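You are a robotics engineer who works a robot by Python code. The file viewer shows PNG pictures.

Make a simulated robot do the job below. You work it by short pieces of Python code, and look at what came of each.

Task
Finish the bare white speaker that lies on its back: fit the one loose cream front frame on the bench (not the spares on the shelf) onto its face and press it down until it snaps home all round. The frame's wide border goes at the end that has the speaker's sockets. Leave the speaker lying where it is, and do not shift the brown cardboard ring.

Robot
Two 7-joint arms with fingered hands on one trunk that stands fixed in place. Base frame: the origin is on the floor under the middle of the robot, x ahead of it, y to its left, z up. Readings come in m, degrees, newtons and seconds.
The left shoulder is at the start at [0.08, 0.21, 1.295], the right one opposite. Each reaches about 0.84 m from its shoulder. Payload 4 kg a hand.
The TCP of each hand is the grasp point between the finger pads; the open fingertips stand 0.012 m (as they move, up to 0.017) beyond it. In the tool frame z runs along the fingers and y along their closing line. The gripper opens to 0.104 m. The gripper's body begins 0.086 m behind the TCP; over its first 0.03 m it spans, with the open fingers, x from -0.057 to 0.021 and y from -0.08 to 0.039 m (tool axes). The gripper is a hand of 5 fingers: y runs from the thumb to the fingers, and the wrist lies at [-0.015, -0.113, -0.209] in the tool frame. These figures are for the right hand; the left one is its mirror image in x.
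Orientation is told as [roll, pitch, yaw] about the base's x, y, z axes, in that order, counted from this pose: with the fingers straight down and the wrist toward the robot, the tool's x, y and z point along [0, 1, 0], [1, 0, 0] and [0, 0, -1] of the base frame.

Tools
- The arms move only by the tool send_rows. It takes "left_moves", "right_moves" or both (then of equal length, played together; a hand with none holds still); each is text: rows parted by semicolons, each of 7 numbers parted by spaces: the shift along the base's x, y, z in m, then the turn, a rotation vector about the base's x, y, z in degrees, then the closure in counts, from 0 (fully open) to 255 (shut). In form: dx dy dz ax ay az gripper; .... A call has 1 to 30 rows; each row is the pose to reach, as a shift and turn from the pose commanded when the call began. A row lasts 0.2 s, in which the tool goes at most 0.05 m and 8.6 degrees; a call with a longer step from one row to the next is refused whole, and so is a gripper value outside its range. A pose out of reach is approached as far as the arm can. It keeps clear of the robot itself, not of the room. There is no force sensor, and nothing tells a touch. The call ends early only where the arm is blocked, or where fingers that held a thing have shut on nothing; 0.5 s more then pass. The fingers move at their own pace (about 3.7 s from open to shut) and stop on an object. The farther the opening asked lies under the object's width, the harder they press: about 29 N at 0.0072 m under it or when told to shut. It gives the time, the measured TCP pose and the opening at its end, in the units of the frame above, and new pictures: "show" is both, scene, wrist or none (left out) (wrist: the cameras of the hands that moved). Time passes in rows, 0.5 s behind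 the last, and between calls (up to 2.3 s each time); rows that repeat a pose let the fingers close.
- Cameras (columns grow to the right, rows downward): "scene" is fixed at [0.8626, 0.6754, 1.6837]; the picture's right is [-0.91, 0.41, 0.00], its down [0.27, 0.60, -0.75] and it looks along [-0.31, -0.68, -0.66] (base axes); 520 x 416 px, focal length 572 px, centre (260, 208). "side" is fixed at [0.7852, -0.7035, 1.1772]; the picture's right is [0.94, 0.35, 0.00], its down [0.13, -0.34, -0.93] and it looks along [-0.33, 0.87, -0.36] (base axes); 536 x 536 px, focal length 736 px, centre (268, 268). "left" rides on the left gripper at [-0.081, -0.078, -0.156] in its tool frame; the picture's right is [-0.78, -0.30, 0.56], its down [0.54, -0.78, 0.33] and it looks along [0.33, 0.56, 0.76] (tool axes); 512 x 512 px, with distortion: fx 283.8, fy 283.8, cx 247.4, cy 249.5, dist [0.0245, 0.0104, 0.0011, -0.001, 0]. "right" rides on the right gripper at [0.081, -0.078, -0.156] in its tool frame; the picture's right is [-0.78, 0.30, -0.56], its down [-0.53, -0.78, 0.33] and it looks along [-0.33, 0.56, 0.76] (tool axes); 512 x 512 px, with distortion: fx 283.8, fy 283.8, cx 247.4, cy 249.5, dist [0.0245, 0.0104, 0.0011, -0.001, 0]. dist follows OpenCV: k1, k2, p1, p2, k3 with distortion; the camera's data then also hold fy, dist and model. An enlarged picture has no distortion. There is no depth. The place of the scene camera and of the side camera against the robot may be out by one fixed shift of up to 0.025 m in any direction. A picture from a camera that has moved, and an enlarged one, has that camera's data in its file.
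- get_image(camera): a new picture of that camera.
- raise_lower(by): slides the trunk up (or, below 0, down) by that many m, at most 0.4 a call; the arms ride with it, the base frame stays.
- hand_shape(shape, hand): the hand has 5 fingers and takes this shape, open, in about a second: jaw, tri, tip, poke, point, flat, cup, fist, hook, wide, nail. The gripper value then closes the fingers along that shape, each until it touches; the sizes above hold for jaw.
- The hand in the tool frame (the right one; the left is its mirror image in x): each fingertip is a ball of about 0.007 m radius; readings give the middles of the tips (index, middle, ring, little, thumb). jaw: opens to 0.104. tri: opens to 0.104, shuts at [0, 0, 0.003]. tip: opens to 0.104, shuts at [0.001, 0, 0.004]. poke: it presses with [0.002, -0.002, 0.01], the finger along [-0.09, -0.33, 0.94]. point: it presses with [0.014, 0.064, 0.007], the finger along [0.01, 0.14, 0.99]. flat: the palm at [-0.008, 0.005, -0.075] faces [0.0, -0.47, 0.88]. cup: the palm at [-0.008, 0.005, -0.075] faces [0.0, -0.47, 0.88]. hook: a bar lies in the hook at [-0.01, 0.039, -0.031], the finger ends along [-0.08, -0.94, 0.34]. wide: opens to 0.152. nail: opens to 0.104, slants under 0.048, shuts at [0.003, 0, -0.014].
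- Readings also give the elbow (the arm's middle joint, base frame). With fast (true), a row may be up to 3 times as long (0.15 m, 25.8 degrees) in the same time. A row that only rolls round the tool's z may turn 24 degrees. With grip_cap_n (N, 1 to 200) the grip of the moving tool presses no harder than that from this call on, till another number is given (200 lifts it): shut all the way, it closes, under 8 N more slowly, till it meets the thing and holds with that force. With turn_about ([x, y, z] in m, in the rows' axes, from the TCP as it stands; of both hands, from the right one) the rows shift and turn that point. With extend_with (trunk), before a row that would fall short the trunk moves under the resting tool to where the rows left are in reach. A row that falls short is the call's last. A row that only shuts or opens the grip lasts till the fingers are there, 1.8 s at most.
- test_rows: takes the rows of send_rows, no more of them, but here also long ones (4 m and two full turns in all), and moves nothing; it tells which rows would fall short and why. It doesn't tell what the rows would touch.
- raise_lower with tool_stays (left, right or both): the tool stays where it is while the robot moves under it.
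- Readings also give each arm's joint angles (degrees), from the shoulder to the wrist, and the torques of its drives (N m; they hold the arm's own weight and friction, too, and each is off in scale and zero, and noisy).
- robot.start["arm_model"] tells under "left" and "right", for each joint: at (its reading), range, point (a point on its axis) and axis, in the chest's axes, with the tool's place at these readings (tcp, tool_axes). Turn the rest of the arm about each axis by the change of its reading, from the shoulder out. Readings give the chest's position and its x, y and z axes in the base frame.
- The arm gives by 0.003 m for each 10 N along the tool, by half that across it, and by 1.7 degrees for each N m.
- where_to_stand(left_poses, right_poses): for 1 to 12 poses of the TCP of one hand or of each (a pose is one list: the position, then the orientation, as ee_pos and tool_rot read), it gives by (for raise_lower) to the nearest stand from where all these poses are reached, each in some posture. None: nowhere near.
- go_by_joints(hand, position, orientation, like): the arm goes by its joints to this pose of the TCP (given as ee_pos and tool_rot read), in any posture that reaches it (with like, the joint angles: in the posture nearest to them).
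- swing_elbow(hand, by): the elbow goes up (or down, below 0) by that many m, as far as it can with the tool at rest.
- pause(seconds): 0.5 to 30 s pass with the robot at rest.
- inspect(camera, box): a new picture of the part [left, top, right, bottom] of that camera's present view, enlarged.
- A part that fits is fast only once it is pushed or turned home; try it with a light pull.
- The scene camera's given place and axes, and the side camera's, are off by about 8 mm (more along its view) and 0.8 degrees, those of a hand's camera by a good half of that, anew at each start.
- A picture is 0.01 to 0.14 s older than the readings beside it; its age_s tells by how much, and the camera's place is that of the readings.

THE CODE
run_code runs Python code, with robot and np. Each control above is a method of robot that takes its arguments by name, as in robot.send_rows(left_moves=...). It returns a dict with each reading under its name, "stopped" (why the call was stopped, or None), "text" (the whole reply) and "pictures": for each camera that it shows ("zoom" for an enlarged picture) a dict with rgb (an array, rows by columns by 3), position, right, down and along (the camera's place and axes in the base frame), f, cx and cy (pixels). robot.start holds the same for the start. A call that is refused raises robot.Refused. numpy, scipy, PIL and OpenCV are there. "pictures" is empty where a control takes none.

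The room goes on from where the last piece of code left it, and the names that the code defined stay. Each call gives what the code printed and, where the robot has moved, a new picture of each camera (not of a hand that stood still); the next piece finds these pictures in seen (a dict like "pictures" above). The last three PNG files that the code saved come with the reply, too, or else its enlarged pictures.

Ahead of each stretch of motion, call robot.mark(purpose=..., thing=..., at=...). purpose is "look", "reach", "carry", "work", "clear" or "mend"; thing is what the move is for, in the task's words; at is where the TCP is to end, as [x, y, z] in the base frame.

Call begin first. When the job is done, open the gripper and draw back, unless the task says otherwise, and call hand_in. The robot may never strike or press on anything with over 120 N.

Request:
begin()

```text
The code runs in /workdir/runs/start0.
time_s: 0.0
left_ee_pos: [0.4421, 0.1693, 0.9801]
left_tool_rot: [0.0, 0.0, -0.1]
left_finger_gap: 0.1034
left_shape: jaw
left_fingertips: [[-0.0055, 0.0572, 0.002], [0.011, 0.0593, 0.0039], [0.0279, 0.0599, -0.0003], [0.0429, 0.0562, -0.019], [0.0002, -0.0591, 0.0024]]
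left_joint angles: [-5.8, 7.7, -0.3, 119.1, -3.6, -89.9, 4.8]
left_joint torques: [-0.37, 8.09, 0.07, 4.8, -0.07, 0.86, -0.03]
left_elbow: [0.099, 0.2077, 0.9932]
right_ee_pos: [0.373, -0.2669, 1.058]
right_tool_rot: [0.0, 0.1, 0.0]
right_finger_gap: 0.1033
right_shape: jaw
right_fingertips: [[0.0059, 0.0581, 0.0024], [-0.0102, 0.0581, 0.0039], [-0.0283, 0.0594, -0.0002], [-0.0432, 0.0575, -0.0192], [-0.0003, -0.0599, 0.0019]]
right_joint angles: [22.9, 14.3, -1.2, 134.9, 14.3, -113.5, -11.7]
right_joint torques: [0.08, 8.16, 0.19, 4.03, 0.17, 1.17, 0.02]
right_elbow: [0.1281, -0.2323, 0.9988]
trunk travel left (down, up): [-0.67, 0.17]
chest position: [0.0025, -0.0006, 1.294]
chest axes: [[1.0, -0.0002, -0.0017], [0.0002, 1.0, 0.0002], [0.0017, -0.0002, 1.0]]
at 0 s; pictures: scene, right, left, side
```

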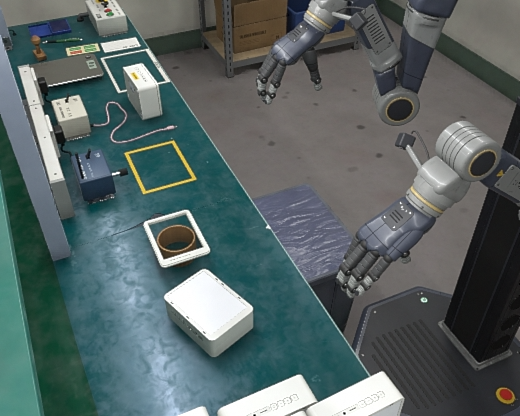

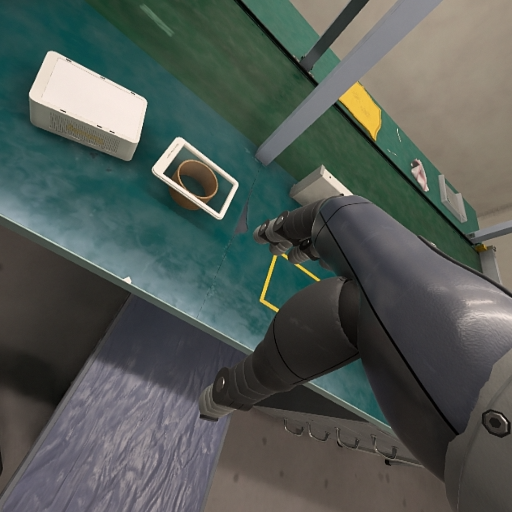

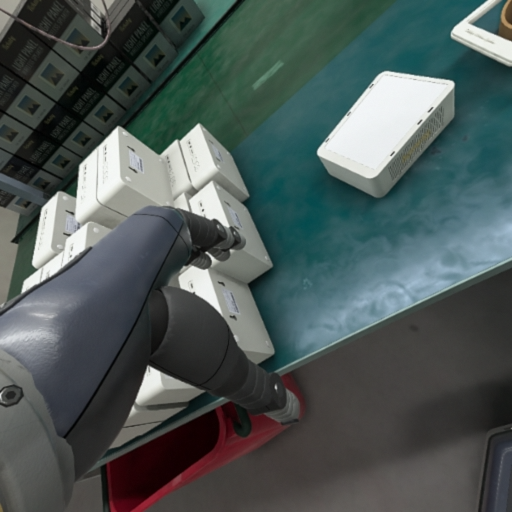

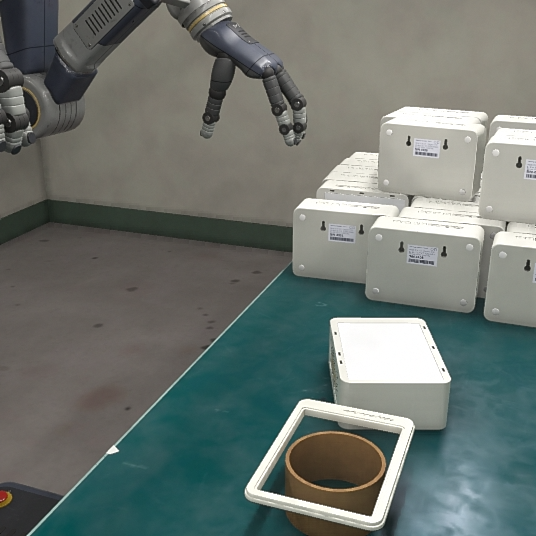

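```python
from PIL import Image
import json
print(robot.start.keys())
for k,v in robot.start['pictures'].items():
    print(k, {a:(b if a!='rgb' else b.shape) for a,b in v.items()})
print(robot.start['arm_model'])
Z={}
def zoom(name,cam,box):
    r=robot.inspect(camera=cam,box=box)
    p=r['pictures']['zoom']; Z[name]=p
    Image.fromarray(p['rgb']).save(name+'.png')
    print(name,{a:(b if a!='rgb' else b.shape) for a,b in p.items()})
    return p
zoom('sc_spk','scene',[150,255,270,375])
zoom('sc_frm','scene',[130,190,225,285])
zoom('sd_frm','side',[235,370,425,536])
```

```text
dict_keys(['stopped', 'text', 'time_s', 'left_ee_pos', 'left_tool_rot', 'left_finger_gap', 'left_shape', 'left_fingertips', 'left_joint angles', 'left_joint torques', 'left_elbow', 'right_ee_pos', 'right_tool_rot', 'right_finger_gap', 'right_shape', 'right_fingertips', 'right_joint angles', 'right_joint torques', 'right_elbow', 'trunk travel left (down, up)', 'chest position', 'chest axes', 'pictures', 'arm_model'])
scene {'position': array([0.8626, 0.6754, 1.6837]), 'right': array([-0.9115,  0.4112,  0.    ]), 'down': array([ 0.2719,  0.6028, -0.7502]), 'along': array([-0.3085, -0.6838, -0.6613]), 'f': 571.5, 'cx': 260.0, 'cy': 208.0, 'age_s': 0.049, 'rgb': (416, 520, 3)}
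right {'position': array([ 0.2947, -0.1848,  1.2126]), 'right': array([ 0.2971, -0.7761,  0.5562]), 'down': array([-0.7768, -0.5352, -0.3318]), 'along': array([ 0.5552, -0.3335, -0.762 ]), 'f': 283.8, 'cx': 247.4, 'cy': 249.5, 'fy': 283.8, 'dist': array([ 0.0245,  0.0104,  0.0011, -0.001 ,  0.    ]), 'model': 'radial', 'age_s': 0.037, 'rgb': (512, 512, 3)}
left {'position': array([0.3638, 0.0869, 1.1371]), 'right': array([-0.2967, -0.776 , -0.5566]), 'down': array([-0.7766,  0.5352, -0.3323]), 'along': array([ 0.5558,  0.3337, -0.7614]), 'f': 283.8, 'cx': 247.4, 'cy': 249.5, 'fy': 283.8, 'dist': array([ 0.0245,  0.0104,  0.0011, -0.001 ,  0.    ]), 'model': 'radial', 'age_s': 0.033, 'rgb': (512, 512, 3)}
side {'position': array([ 0.7852, -0.7035,  1.1772]), 'right': array([0.9367, 0.3502, 0.    ]), 'down': array([ 0.1268, -0.3391, -0.9322]), 'along': array([-0.3264,  0.8732, -0.362 ]), 'f': 736.3, 'cx': 268.0, 'cy': 268.0, 'age_s': 0.042, 'rgb': (536, 536, 3)}
{'left': {'at': [-5.76, 7.66, -0.26, 119.15, -3.59, -89.93, 4.82], 'range': [[-107.0, 107.0], [-66.0, 124.0], [-147.0, 147.0], [2.0, 147.0], [-164.0, 164.0], [-115.0, 115.0], [-172.0, 172.0]], 'point': [[0.0777, 0.2103, 0.0702], [0.0778, 0.2103, 0.0002], [0.0899, 0.2091, -0.089], [0.0984, 0.2083, -0.2998], [0.1628, 0.2015, -0.2261], [0.325, 0.1843, -0.1036], [0.3672, 0.1843, -0.1594]], 'axis': [[-0.0017, 0.0002, 1.0], [-0.1003, -0.995, 0.0001], [-0.1343, 0.0136, 0.9908], [-0.1048, -0.9945, -0.0005], [-0.7952, 0.0841, -0.6005], [-0.0672, -0.9965, -0.0506], [-0.6037, 0.0002, 0.7972]], 'slides': [False, False, False, False, False, False, False], 'tcp': [0.4389, 0.1693, -0.3126], 'tool_axes': [[0.0002, 1.0, -0.0002], [1.0, -0.0002, 0.0023], [0.0023, -0.0002, -1.0]]}, 'right': {'at': [22.93, 14.34, -1.21, 134.89, 14.33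, -113.49, -11.69], 'range': [[-107.0, 107.0], [-66.0, 124.0], [-147.0, 147.0], [2.0, 147.0], [-164.0, 164.0], [-115.0, 115.0], [-172.0, 172.0]], 'point': [[0.0777, -0.2097, 0.0703], [0.0778, -0.2097, 0.0003], [0.0985, -0.2184, -0.0869], [0.1287, -0.2315, -0.2952], [0.1584, -0.2429, -0.2025], [0.2554, -0.2807, -0.027], [0.2977, -0.2807, -0.0828]], 'axis': [[0.0017, -0.0002, -1.0], [-0.3896, -0.921, -0.0004], [0.2297, -0.0967, -0.9684], [-0.3706, -0.9288, 0.0048], [0.4755, -0.1853, 0.86], [-0.1616, -0.9793, -0.1216], [0.6036, -0.0006, -0.7973]], 'slides': [False, False, False, False, False, False, False], 'tcp': [0.3693, -0.2658, -0.236], 'tool_axes': [[0.0001, 1.0, -0.0006], [1.0, -0.0001, 0.0022], [0.0022, -0.0006, -1.0]]}}
sc_spk {'position': array([0.8626, 0.6754, 1.6837]), 'right': array([-0.9115,  0.4112,  0.    ]), 'down': array([ 0.2719,  0.6028, -0.7502]), 'along': array([-0.3085, -0.6838, -0.6613]), 'f': 1981.1, 'cx': 433.3, 'cy': -162.9, 'age_s': 0.049, 'rgb': (416, 520, 3)}
sc_frm {'position': array([0.8626, 0.6754, 1.6837]), 'right': array([-0.9115,  0.4112,  0.    ]), 'down': array([ 0.2719,  0.6028, -0.7502]), 'along': array([-0.3085, -0.6838, -0.6613]), 'f': 2502.5, 'cx': 621.3, 'cy': 78.8, 'age_s': 0.049, 'rgb': (416, 520, 3)}
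sd_frm {'position': array([ 0.7852, -0.7035,  1.1772]), 'right': array([0.9367, 0.3502, 0.    ]), 'down': array([ 0.1268, -0.3391, -0.9322]), 'along': array([-0.3264,  0.8732, -0.362 ]), 'f': 2077.2, 'cx': 93.1, 'cy': -220.0, 'age_s': 0.042, 'rgb': (536, 536, 3)}
at 0 s; pictures: sc_spk.png, sc_frm.png, sd_frm.png
```

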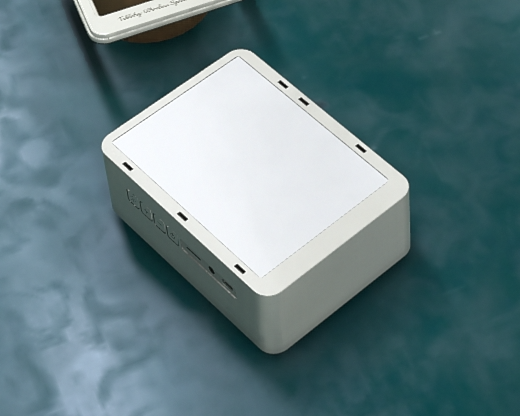

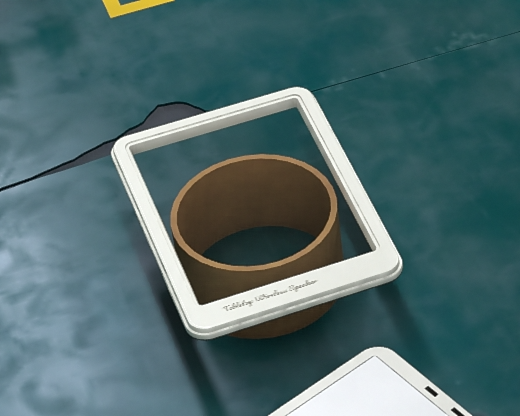

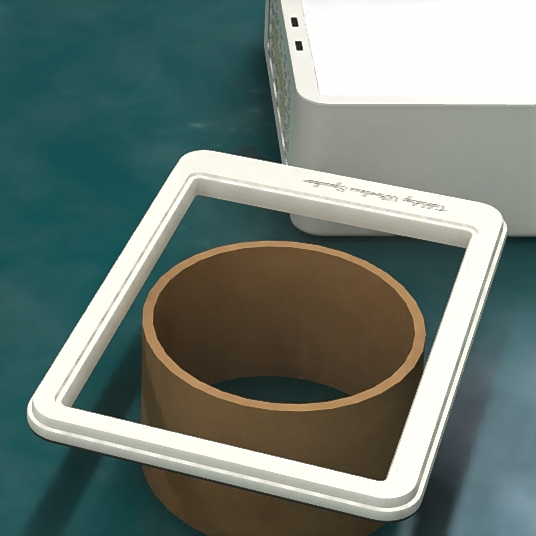

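```python
zoom('sd_spk','side',[315,300,465,450])
zoom('l_spk','left',[305,55,465,215])
zoom('r_spk','right',[15,35,160,180])
```

```text
sd_spk {'position': array([ 0.7852, -0.7035,  1.1772]), 'right': array([0.9367, 0.3502, 0.    ]), 'down': array([ 0.1268, -0.3391, -0.9322]), 'along': array([-0.3264,  0.8732, -0.362 ]), 'f': 2631.1, 'cx': -167.9, 'cy': -114.3, 'age_s': 0.042, 'rgb': (536, 536, 3)}
l_spk {'position': array([0.3638, 0.0869, 1.1371]), 'right': array([-0.2967, -0.776 , -0.5566]), 'down': array([-0.7766,  0.5352, -0.3323]), 'along': array([ 0.5558,  0.3337, -0.7614]), 'f': 919.4, 'cx': -183.5, 'cy': 622.5, 'age_s': 0.033, 'rgb': (512, 512, 3)}
r_spk {'position': array([ 0.2947, -0.1848,  1.2126]), 'right': array([ 0.2971, -0.7761,  0.5562]), 'down': array([-0.7768, -0.5352, -0.3318]), 'along': array([ 0.5552, -0.3335, -0.762 ]), 'f': 1019.0, 'cx': 817.0, 'cy': 756.5, 'age_s': 0.037, 'rgb': (512, 512, 3)}
at 0 s; pictures: sd_spk.png, l_spk.png, r_spk.png
```

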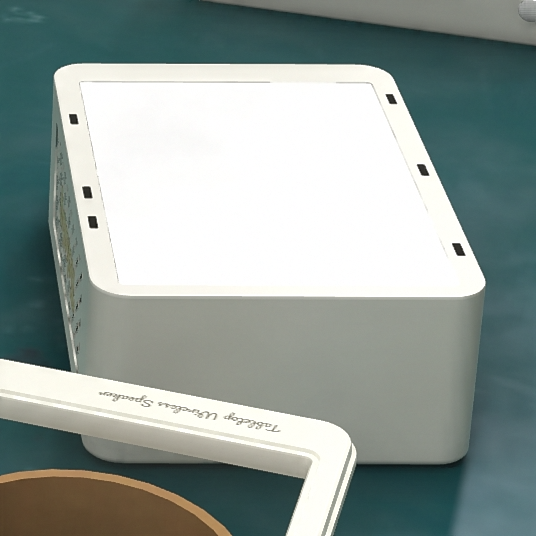

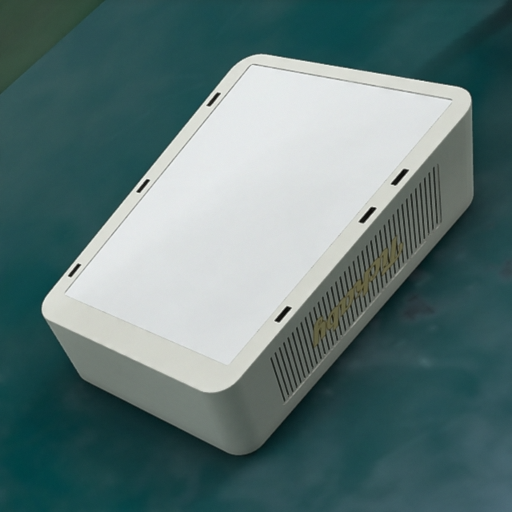

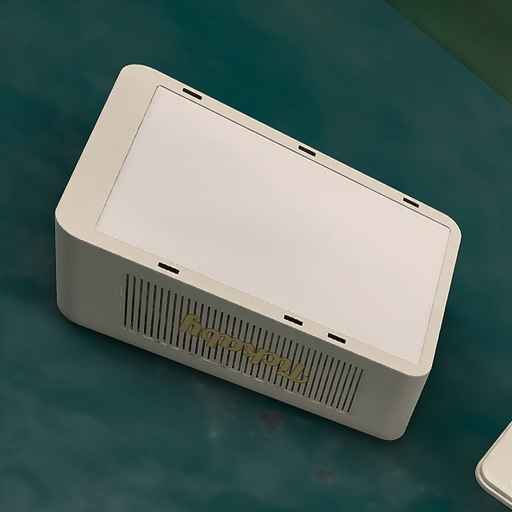

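```python
zoom('r_frm','right',[140,125,250,235])
zoom('l_frm','left',[432,0,512,80])
zoom('sc_spk2','scene',[160,295,230,360])
```

```text
r_frm {'position': array([ 0.2947, -0.1848,  1.2126]), 'right': array([ 0.2971, -0.7761,  0.5562]), 'down': array([-0.7768, -0.5352, -0.3318]), 'along': array([ 0.5552, -0.3335, -0.762 ]), 'f': 1326.1, 'cx': 499.4, 'cy': 579.6, 'age_s': 0.037, 'rgb': (512, 512, 3)}
l_frm {'position': array([0.3638, 0.0869, 1.1371]), 'right': array([-0.2967, -0.776 , -0.5566]), 'down': array([-0.7766,  0.5352, -0.3323]), 'along': array([ 0.5558,  0.3337, -0.7614]), 'f': 1878.2, 'cx': -1178.3, 'cy': 1594.3, 'age_s': 0.033, 'rgb': (512, 512, 3)}
sc_spk2 {'position': array([0.8626, 0.6754, 1.6837]), 'right': array([-0.9115,  0.4112,  0.    ]), 'down': array([ 0.2719,  0.6028, -0.7502]), 'along': array([-0.3085, -0.6838, -0.6613]), 'f': 3657.4, 'cx': 676.0, 'cy': -556.8, 'age_s': 0.049, 'rgb': (416, 520, 3)}
at 0 s; pictures: r_frm.png, l_frm.png, sc_spk2.png
```

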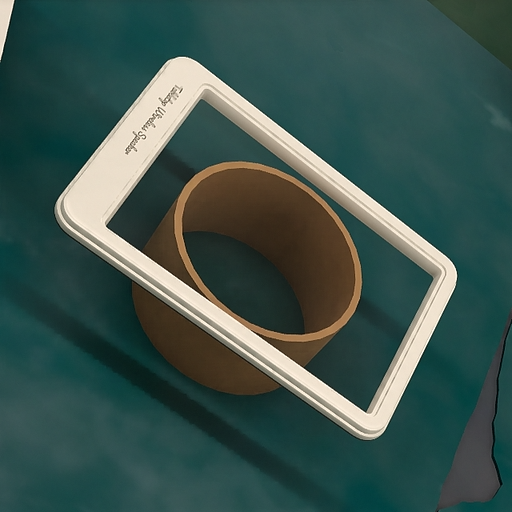

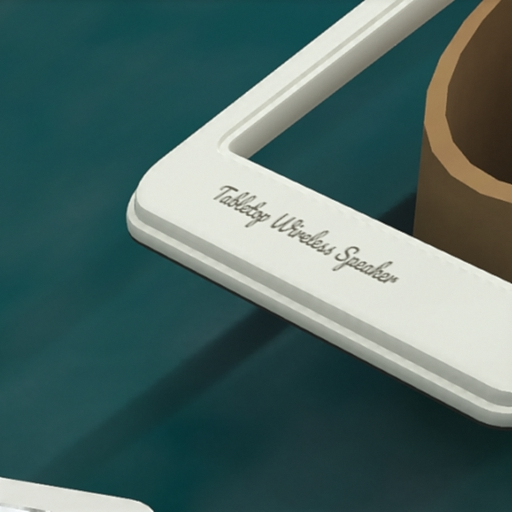

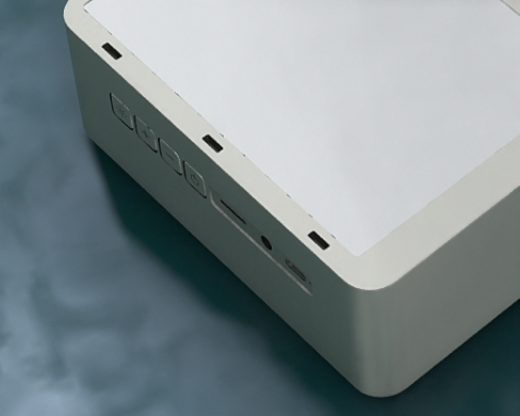

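```python
import cv2
from scipy.optimize import least_squares
from scipy.spatial.transform import Rotation as Rot
def camR(p):
    R=np.array([p['right'],p['down'],p['along']],float)
    u,s,vt=np.linalg.svd(R); return u@vt
def proj(p,X,corr=None):
    X=np.atleast_2d(X); R=camR(p); c=np.array(p['position'],float)
    Y=(X-c)@R.T
    if corr is not None:
        Y=Rot.from_rotvec(corr[3:]).apply(Y-corr[:3])
    x=Y[:,0]/Y[:,2]; y=Y[:,1]/Y[:,2]
    if 'dist' in p and p['dist'] is not None:
        k1,k2,p1,p2,k3=p['dist']; r2=x*x+y*y; g=1+k1*r2+k2*r2**2+k3*r2**3
        x,y=x*g+2*p1*x*y+p2*(r2+2*x*x), y*g+p1*(r2+2*y*y)+2*p2*x*y
    return np.stack([p['f']*x+p['cx'],p['f']*y+p['cy']],1)
def ray(p,uv,corr=None):
    R=camR(p); c=np.array(p['position'],float)
    d=np.array([(uv[0]-p['cx'])/p['f'],(uv[1]-p['cy'])/p['f'],1.])
    if 'dist' in p and p['dist'] is not None:
        K=np.array([[p['f'],0,p['cx']],[0,p['f'],p['cy']],[0,0,1.]])
        d[:2]=cv2.undistortPoints(np.array([[uv]],float),K,np.array(p['dist'])).ravel()
    if corr is not None:
        d=Rot.from_rotvec(corr[3:]).inv().apply(d); c=c+corr[:3]@R
    d=d@R; return c,d/np.linalg.norm(d)
def onz(p,uv,z,corr=None):
    c,d=ray(p,uv,corr); return c+d*(z-c[2])/d[2]
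def tri(obs):
    A=np.zeros((3,3));b=np.zeros(3)
    for o in obs:
        c,d=ray(*o); M=np.eye(3)-np.outer(d,d); A+=M;b+=M@c
    return np.linalg.solve(A,b)
def cen(p,uv,r=12):
    g=p['rgb'].astype(float).mean(2); u,v=int(round(uv[0])),int(round(uv[1]))
    w=g[v-r:v+r+1,u-r:u+r+1]; lo=w[r-2:r+3,r-2:r+3].min(); hi=np.median(w)
    m=(w<(lo+hi)/2).astype(np.uint8); n,lab=cv2.connectedComponents(m); m=(lab==lab[r,r]).astype(np.uint8)
    m=cv2.dilate(m,np.ones((3,3),np.uint8))
    ww=np.clip((hi-w)/(hi-lo),0,1)*m
    yy,xx=np.mgrid[-r:r+1,-r:r+1]
    return np.array([u+(ww*xx).sum()/ww.sum(),v+(ww*yy).sum()/ww.sum()])+0.5
S={'sc_spk':[(127.5,166.5),(182.5,216),(239.5,268.5),(283,85),(304,101),(361,148.5)],
'sd_spk':[(458.5,249),(423,170),(391,98.5),(92.5,222),(87,192),(73.5,119)],
'l_spk':[(213.5,99),(143,186),(74,270),(400,177),(367.5,215),(283,314)],
'r_spk':[(411,202),(307,150),(191.5,93.5),(337,338),(293,320),(168.5,268)]}
S={k:np.array([cen(Z[k],uv) for uv in v]) for k,v in S.items()}
np.set_printoptions(precision=4,suppress=True,linewidth=150)
for ks in (list(S),['l_spk','r_spk'],['sc_spk','sd_spk']):
    print(ks)
    for i in range(6):
        X=tri([(Z[k],S[k][i]) for k in ks]); print(X,[np.round(proj(Z[k],X)[0]-S[k][i],1) for k in S])
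```

```text
['sc_spk', 'sd_spk', 'l_spk', 'r_spk']
[ 0.7232 -0.0429  0.8112] [array([ 5.3, -1.8]), array([-1.7, 30.5]), array([  1.5, -22.9]), array([-17.1, -12. ])]
[0.7068 0.0017 0.8112] [array([ 4.3, -3.5]), array([-1.1, 29. ]), array([ -0. , -19.9]), array([-19.8, -13. ])]
[0.6904 0.0462 0.8112] [array([ 3.1, -5.1]), array([-0.5, 27.6]), array([ -1.5, -17.2]), array([-22.8, -14.2])]
[ 0.6238 -0.0627  0.8128] [array([ 2.9, -1.2]), array([-2.1, 24.1]), array([  7.6, -23.7]), array([-20.1, -11.5])]
[ 0.6176 -0.0461  0.8128] [array([ 2.4, -1.8]), array([-1.9, 23.7]), array([  6.5, -22.1]), array([-21.3, -11.9])]
[ 0.6013 -0.0017  0.8129] [array([ 1.1, -3.3]), array([-1.4, 22.6]), array([  3.9, -18.4]), array([-24.9, -13.1])]
['l_spk', 'r_spk']
[ 0.7418 -0.0452  0.7891] [array([-23.5,  30.7]), array([ 58.2, 115.9]), array([-4.5, -7.4]), array([-4.2,  6.7])]
[0.7247 0.0011 0.7895] [array([-23.6,  31.1]), array([ 54. , 105.5]), array([-4.5, -7.2]), array([-4.3,  7. ])]
[0.7076 0.0474 0.7898] [array([-23.7,  31.5]), array([50.4, 96.4]), array([-4.5, -7. ]), array([-4.5,  7.3])]
[ 0.638  -0.0658  0.7914] [array([-19.8,  27. ]), array([ 41.1, 104.1]), array([-4.6, -8. ]), array([-4.8,  6.3])]
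[ 0.6315 -0.0485  0.7917] [array([-19.8,  26.7]), array([ 39.8, 100.1]), array([-4.6, -8. ]), array([-4.9,  6.4])]
[ 0.6143 -0.0025  0.7924] [array([-19.7,  26.3]), array([36.8, 90.3]), array([-4.5, -7.8]), array([-5.4,  6.6])]
['sc_spk', 'sd_spk']
[ 0.7249 -0.0379  0.8176] [array([ 4.1, -1.9]), array([8.8, 2.7]), array([-14.3, -27.7]), array([-21.6, -31.1])]
[0.7082 0.0073 0.8174] [array([ 4.2, -2.1]), array([8.4, 2.7]), array([-16.9, -22.5]), array([-27.5, -34.1])]
[0.6916 0.0524 0.8172] [array([ 4.4, -2.3]), array([8.1, 2.7]), array([-19.2, -17.8]), array([-34.2, -37.6])]
[ 0.625  -0.0589  0.8179] [array([ 2.8, -1.8]), array([6.3, 2.8]), array([ -5.7, -28. ]), array([-24.6, -26.6])]
[ 0.6188 -0.0419  0.8177] [array([ 2.9, -1.9]), array([6.2, 2.8]), array([ -7.6, -25.1]), array([-27.4, -27.7])]
[0.6021 0.0032 0.8175] [array([ 3., -2.]), array([6. , 2.7]), array([-11.6, -18.6]), array([-35. , -30.8])]
at 0 s; pictures: none, as the robot has not moved
```

```python
def toolR(rot):
    R0=np.array([[0,1,0],[1,0,0],[0,0,-1.]]).T
    return Rot.from_euler('xyz',rot,degrees=True).as_matrix()@R0
def tips(r,h):
    return np.array(r[h+'_ee_pos'])+np.array(r[h+'_fingertips'])@toolR(r[h+'_tool_rot']).T
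st=robot.start
TL,TR=tips(st,'left'),tips(st,'right')
print(TL,TR)
def zoom(name,cam,box,save=True):
    r=robot.inspect(camera=cam,box=box)
    p=r['pictures']['zoom']; p['cam']=cam; Z[name]=p
    if save: Image.fromarray(p['rgb']).save(name+'.png')
    return p
for k in Z: Z[k]['cam']={'sc':'scene','sd':'side','l':'left','r':'right'}[k.split('_')[0]]
def draw(name,pts,corr=None,scale=2,rad=None,out=None):
    p=Z[name]; im=cv2.resize(p['rgb'],None,fx=scale,fy=scale,interpolation=cv2.INTER_CUBIC)
    for X,uv in zip(pts,proj(p,pts,corr)):
        r=2 if rad is None else int(rad*p['f']*scale/np.linalg.norm(X-p['position']))
        if np.abs(uv).max()<5000: cv2.circle(im,(int(uv[0]*scale),int(uv[1]*scale)),r,(255,0,0),1)
    Image.fromarray(im).save((out or name)+'.png')
zoom('sc_lh','scene',[320,230,420,310],False); draw('sc_lh',TL,rad=0.007)
zoom('sc_rh','scene',[245,45,335,115],False); draw('sc_rh',TR,rad=0.007)
zoom('sd_lh','side',[190,45,320,175],False); draw('sd_lh',TL,rad=0.007)
```

```text
[[0.4993 0.1637 0.9781]
 [0.5014 0.1802 0.9762]
 [0.502  0.1971 0.9804]
 [0.4984 0.2121 0.9991]
 [0.383  0.1696 0.9777]] [[ 0.4311 -0.261   1.0555]
 [ 0.4311 -0.2771  1.054 ]
 [ 0.4324 -0.2952  1.0581]
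 [ 0.4305 -0.3101  1.0771]
 [ 0.3131 -0.2672  1.0562]]
at 0 s; pictures: sc_lh.png, sc_rh.png, sd_lh.png
```

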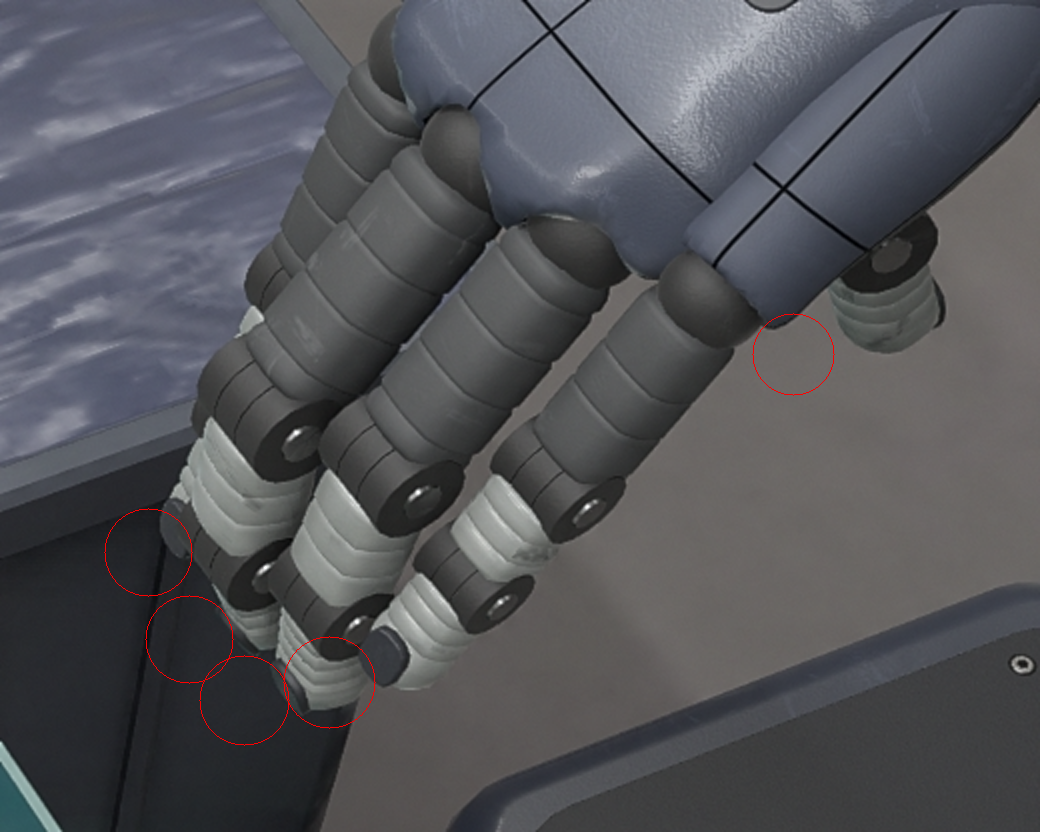

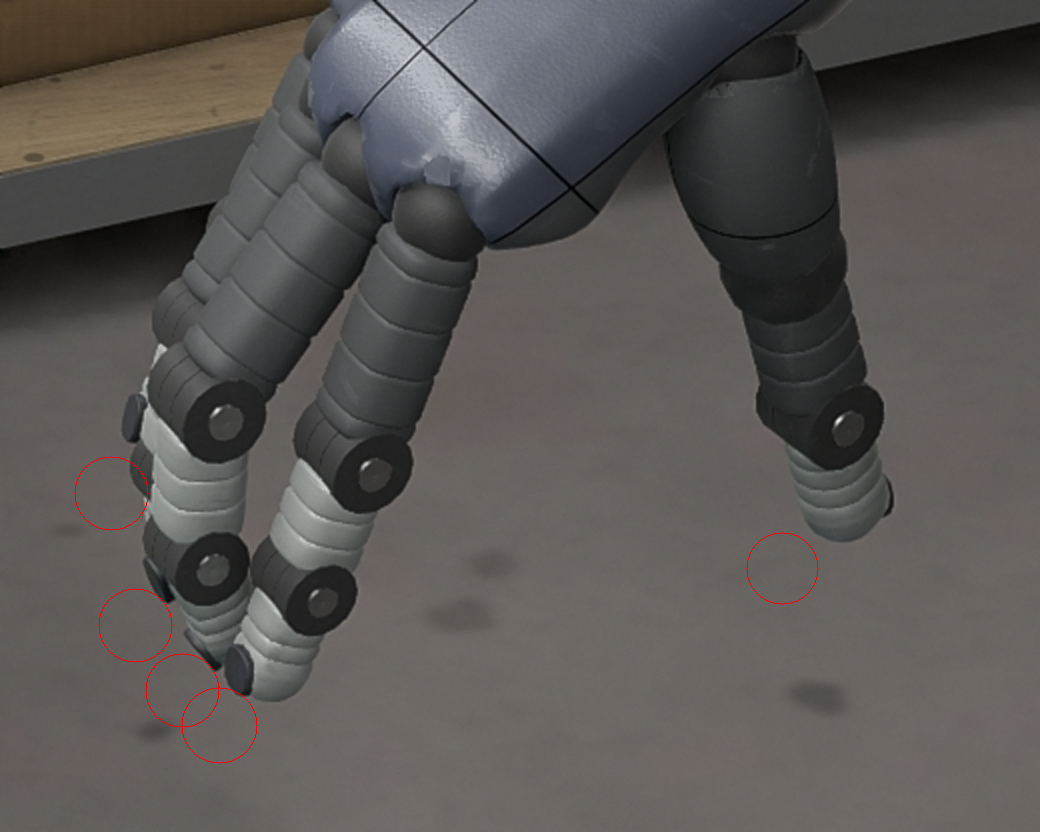

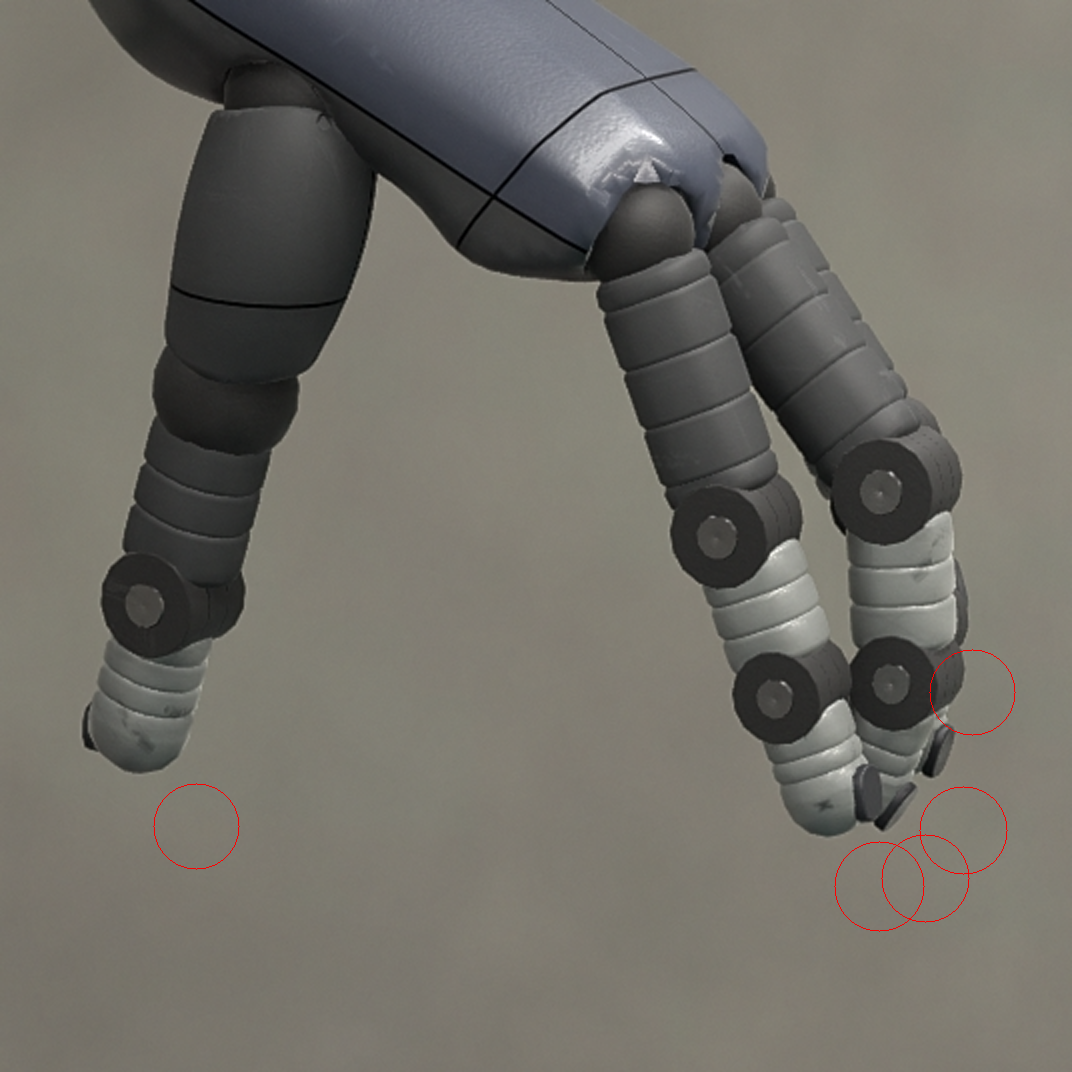

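```python
zoom('sd_rh','side',[0,70,90,160],False); draw('sd_rh',TR,rad=0.007)
zoom('r_tips','right',[150,200,380,430],False); draw('r_tips',TR,rad=0.007)
zoom('l_tips','left',[120,200,350,430],False); draw('l_tips',TL,rad=0.007)
```

```text
at 0 s; pictures: sd_rh.png, r_tips.png, l_tips.png
```

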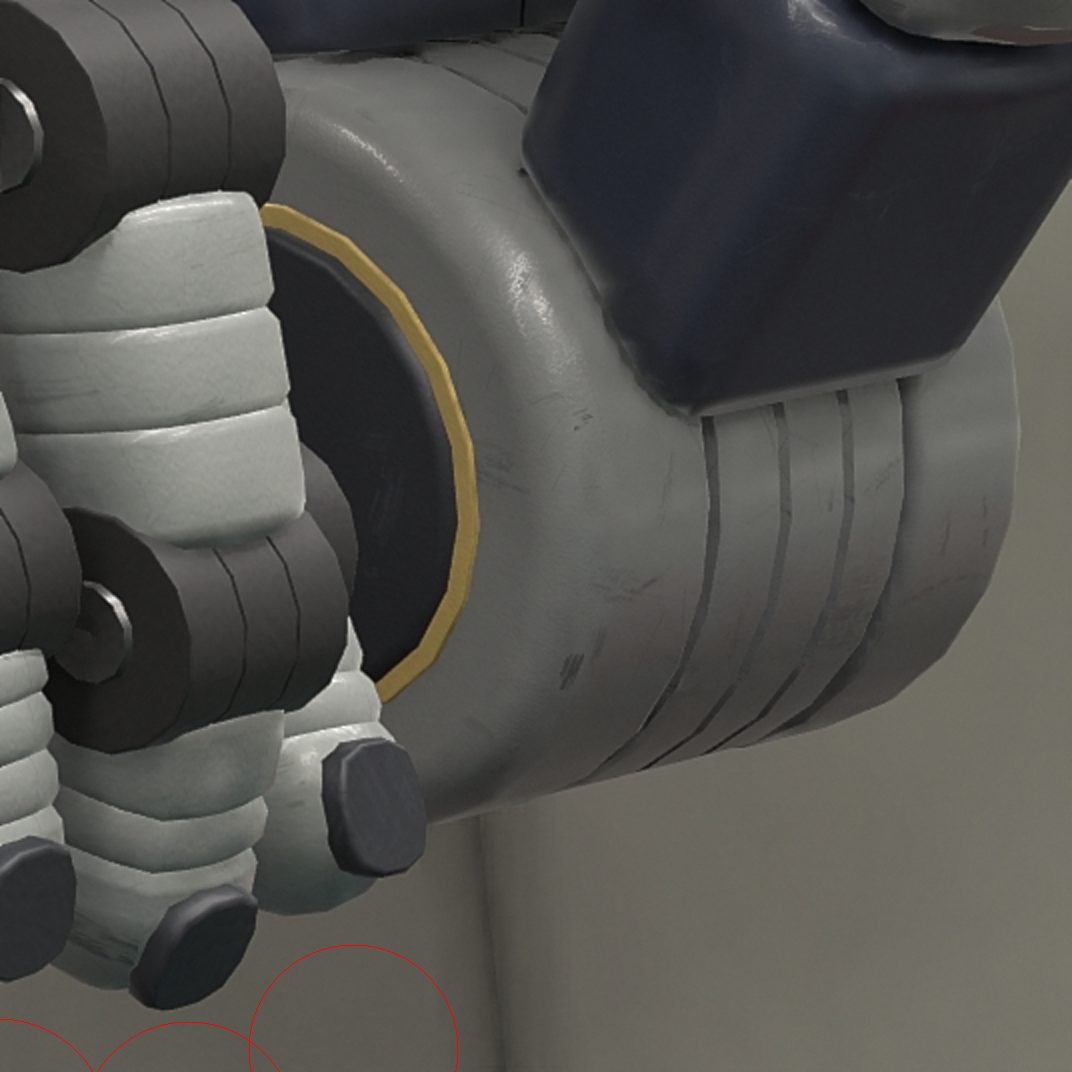

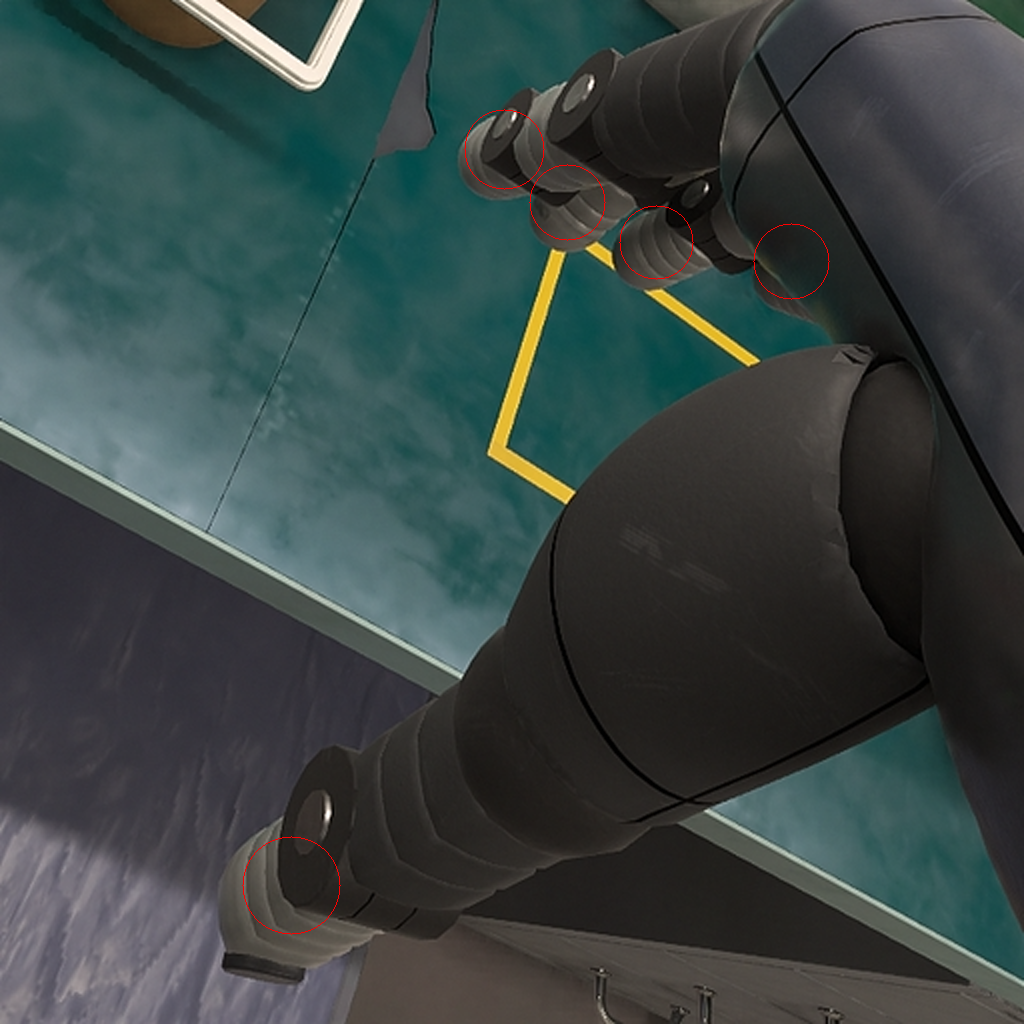

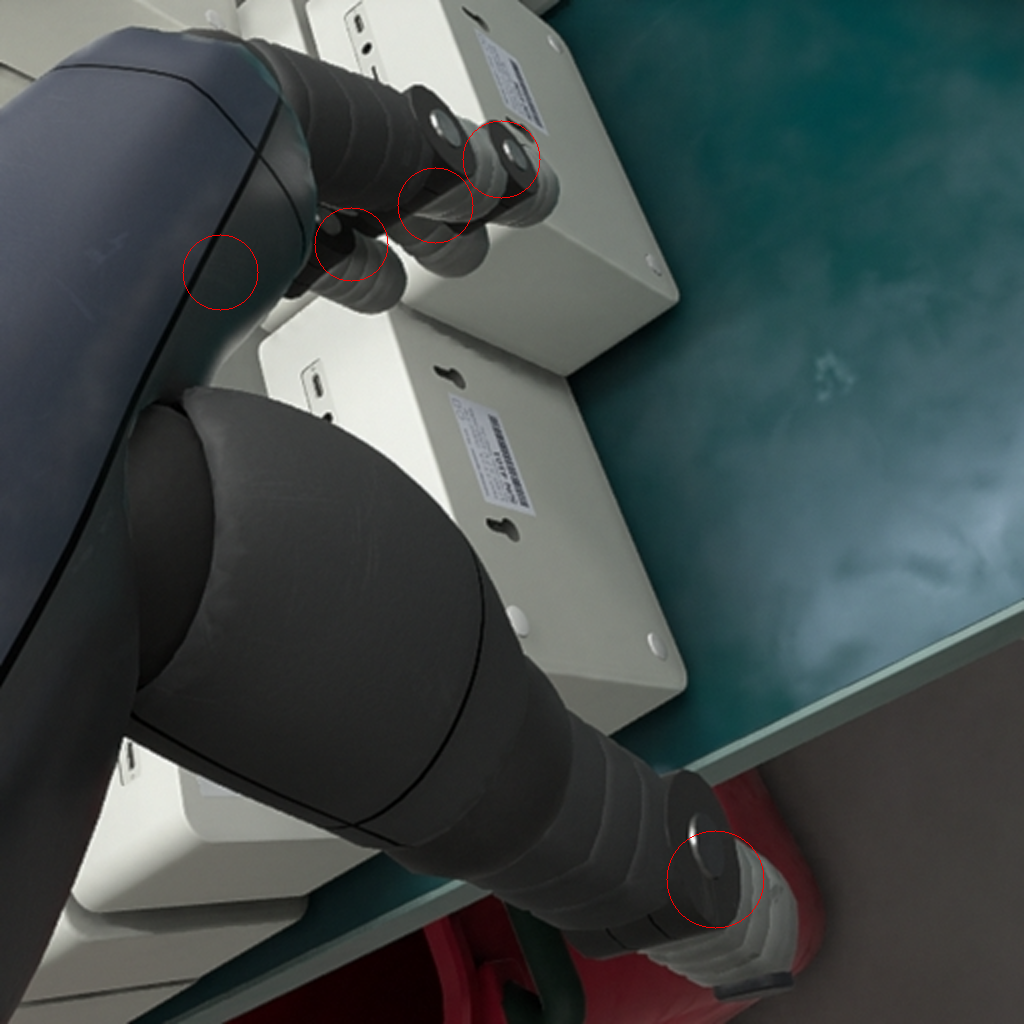

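```python
def big(name,scale=2):
    Image.fromarray(cv2.resize(Z[name]['rgb'],None,fx=scale,fy=scale,interpolation=cv2.INTER_CUBIC)).save(name+'_b.png')
for n in ['sc_frm','sd_frm','r_frm']: big(n)
```

```text
at 0 s; pictures: sc_frm_b.png, sd_frm_b.png, r_frm_b.png
```

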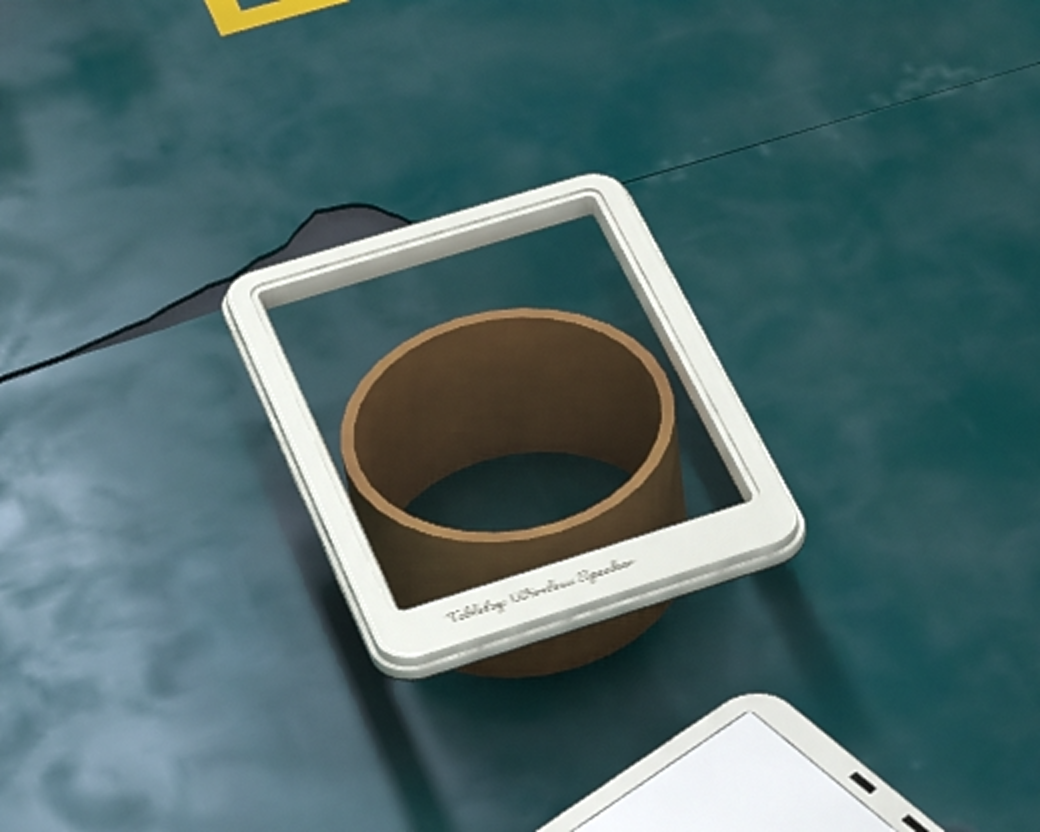

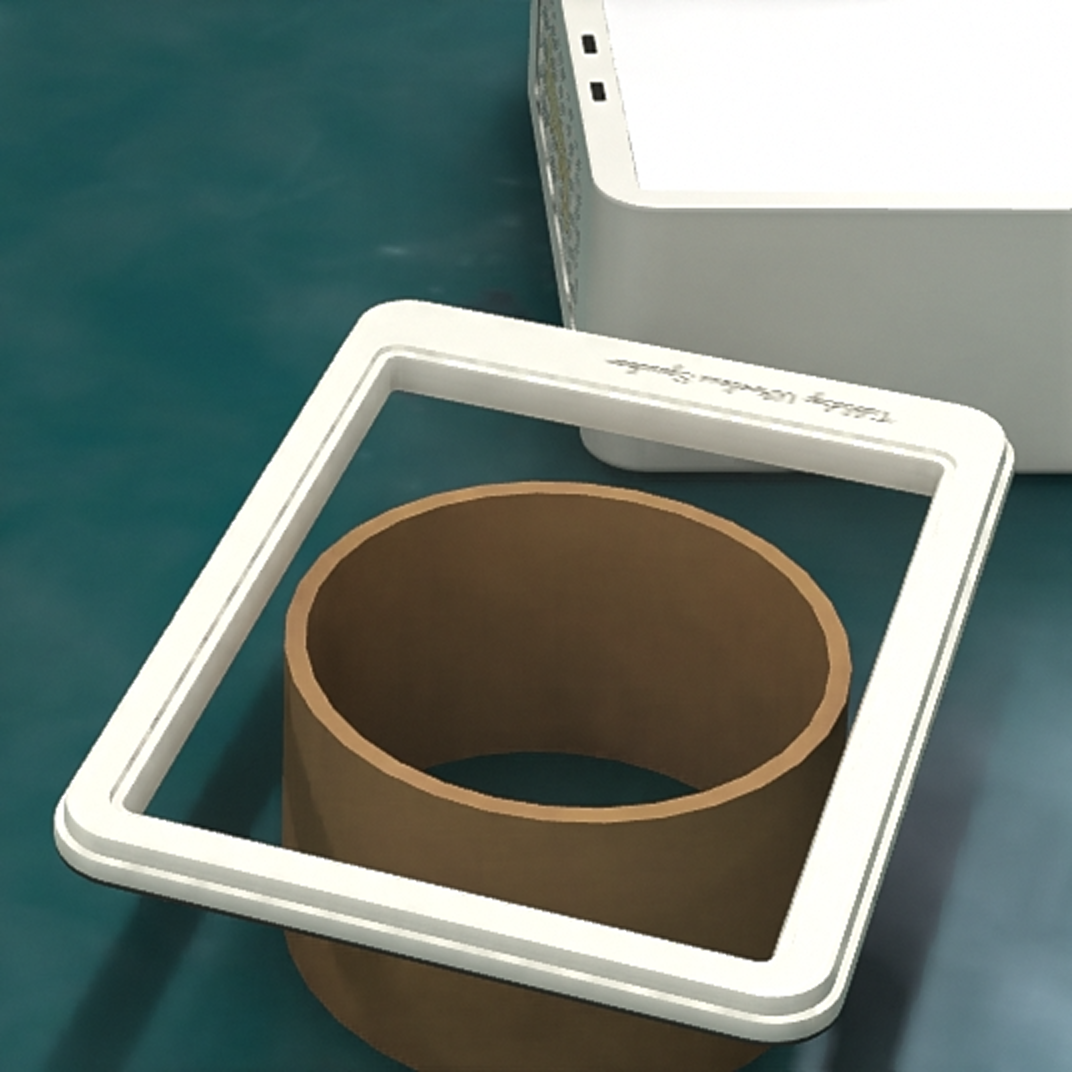

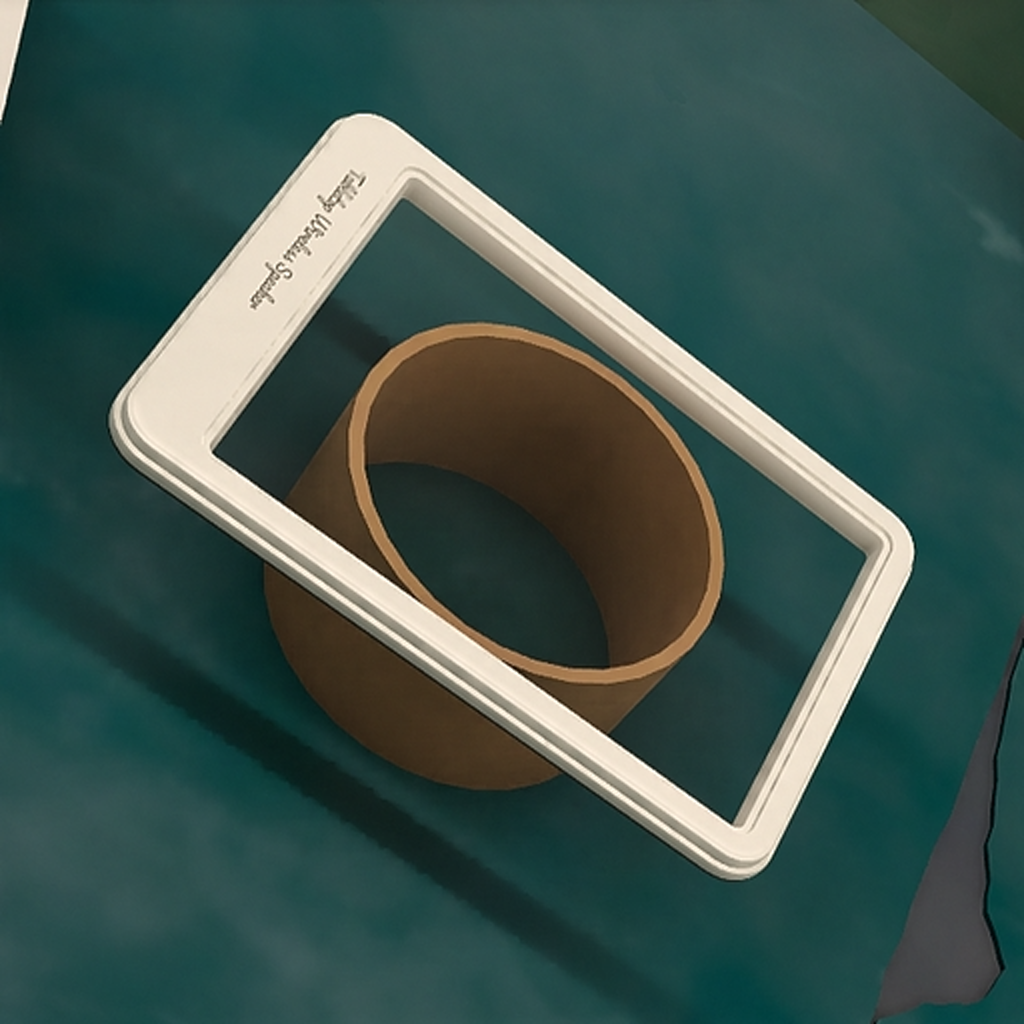

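```python
zoom('sc_tape','scene',[115,125,285,255],False); big('sc_tape')
zoom('sd_stack','side',[285,150,485,350],False); big('sd_stack')
zoom('r_paper','right',[100,240,200,340],False);zoom('sd_paper','side',[65,400,165,500],False)
Image.fromarray(np.hstack([Z['r_paper']['rgb'],Z['sd_paper']['rgb'][:512]])).save('paper.png')
```

```text
at 0 s; pictures: sc_tape_b.png, sd_stack_b.png, paper.png
```

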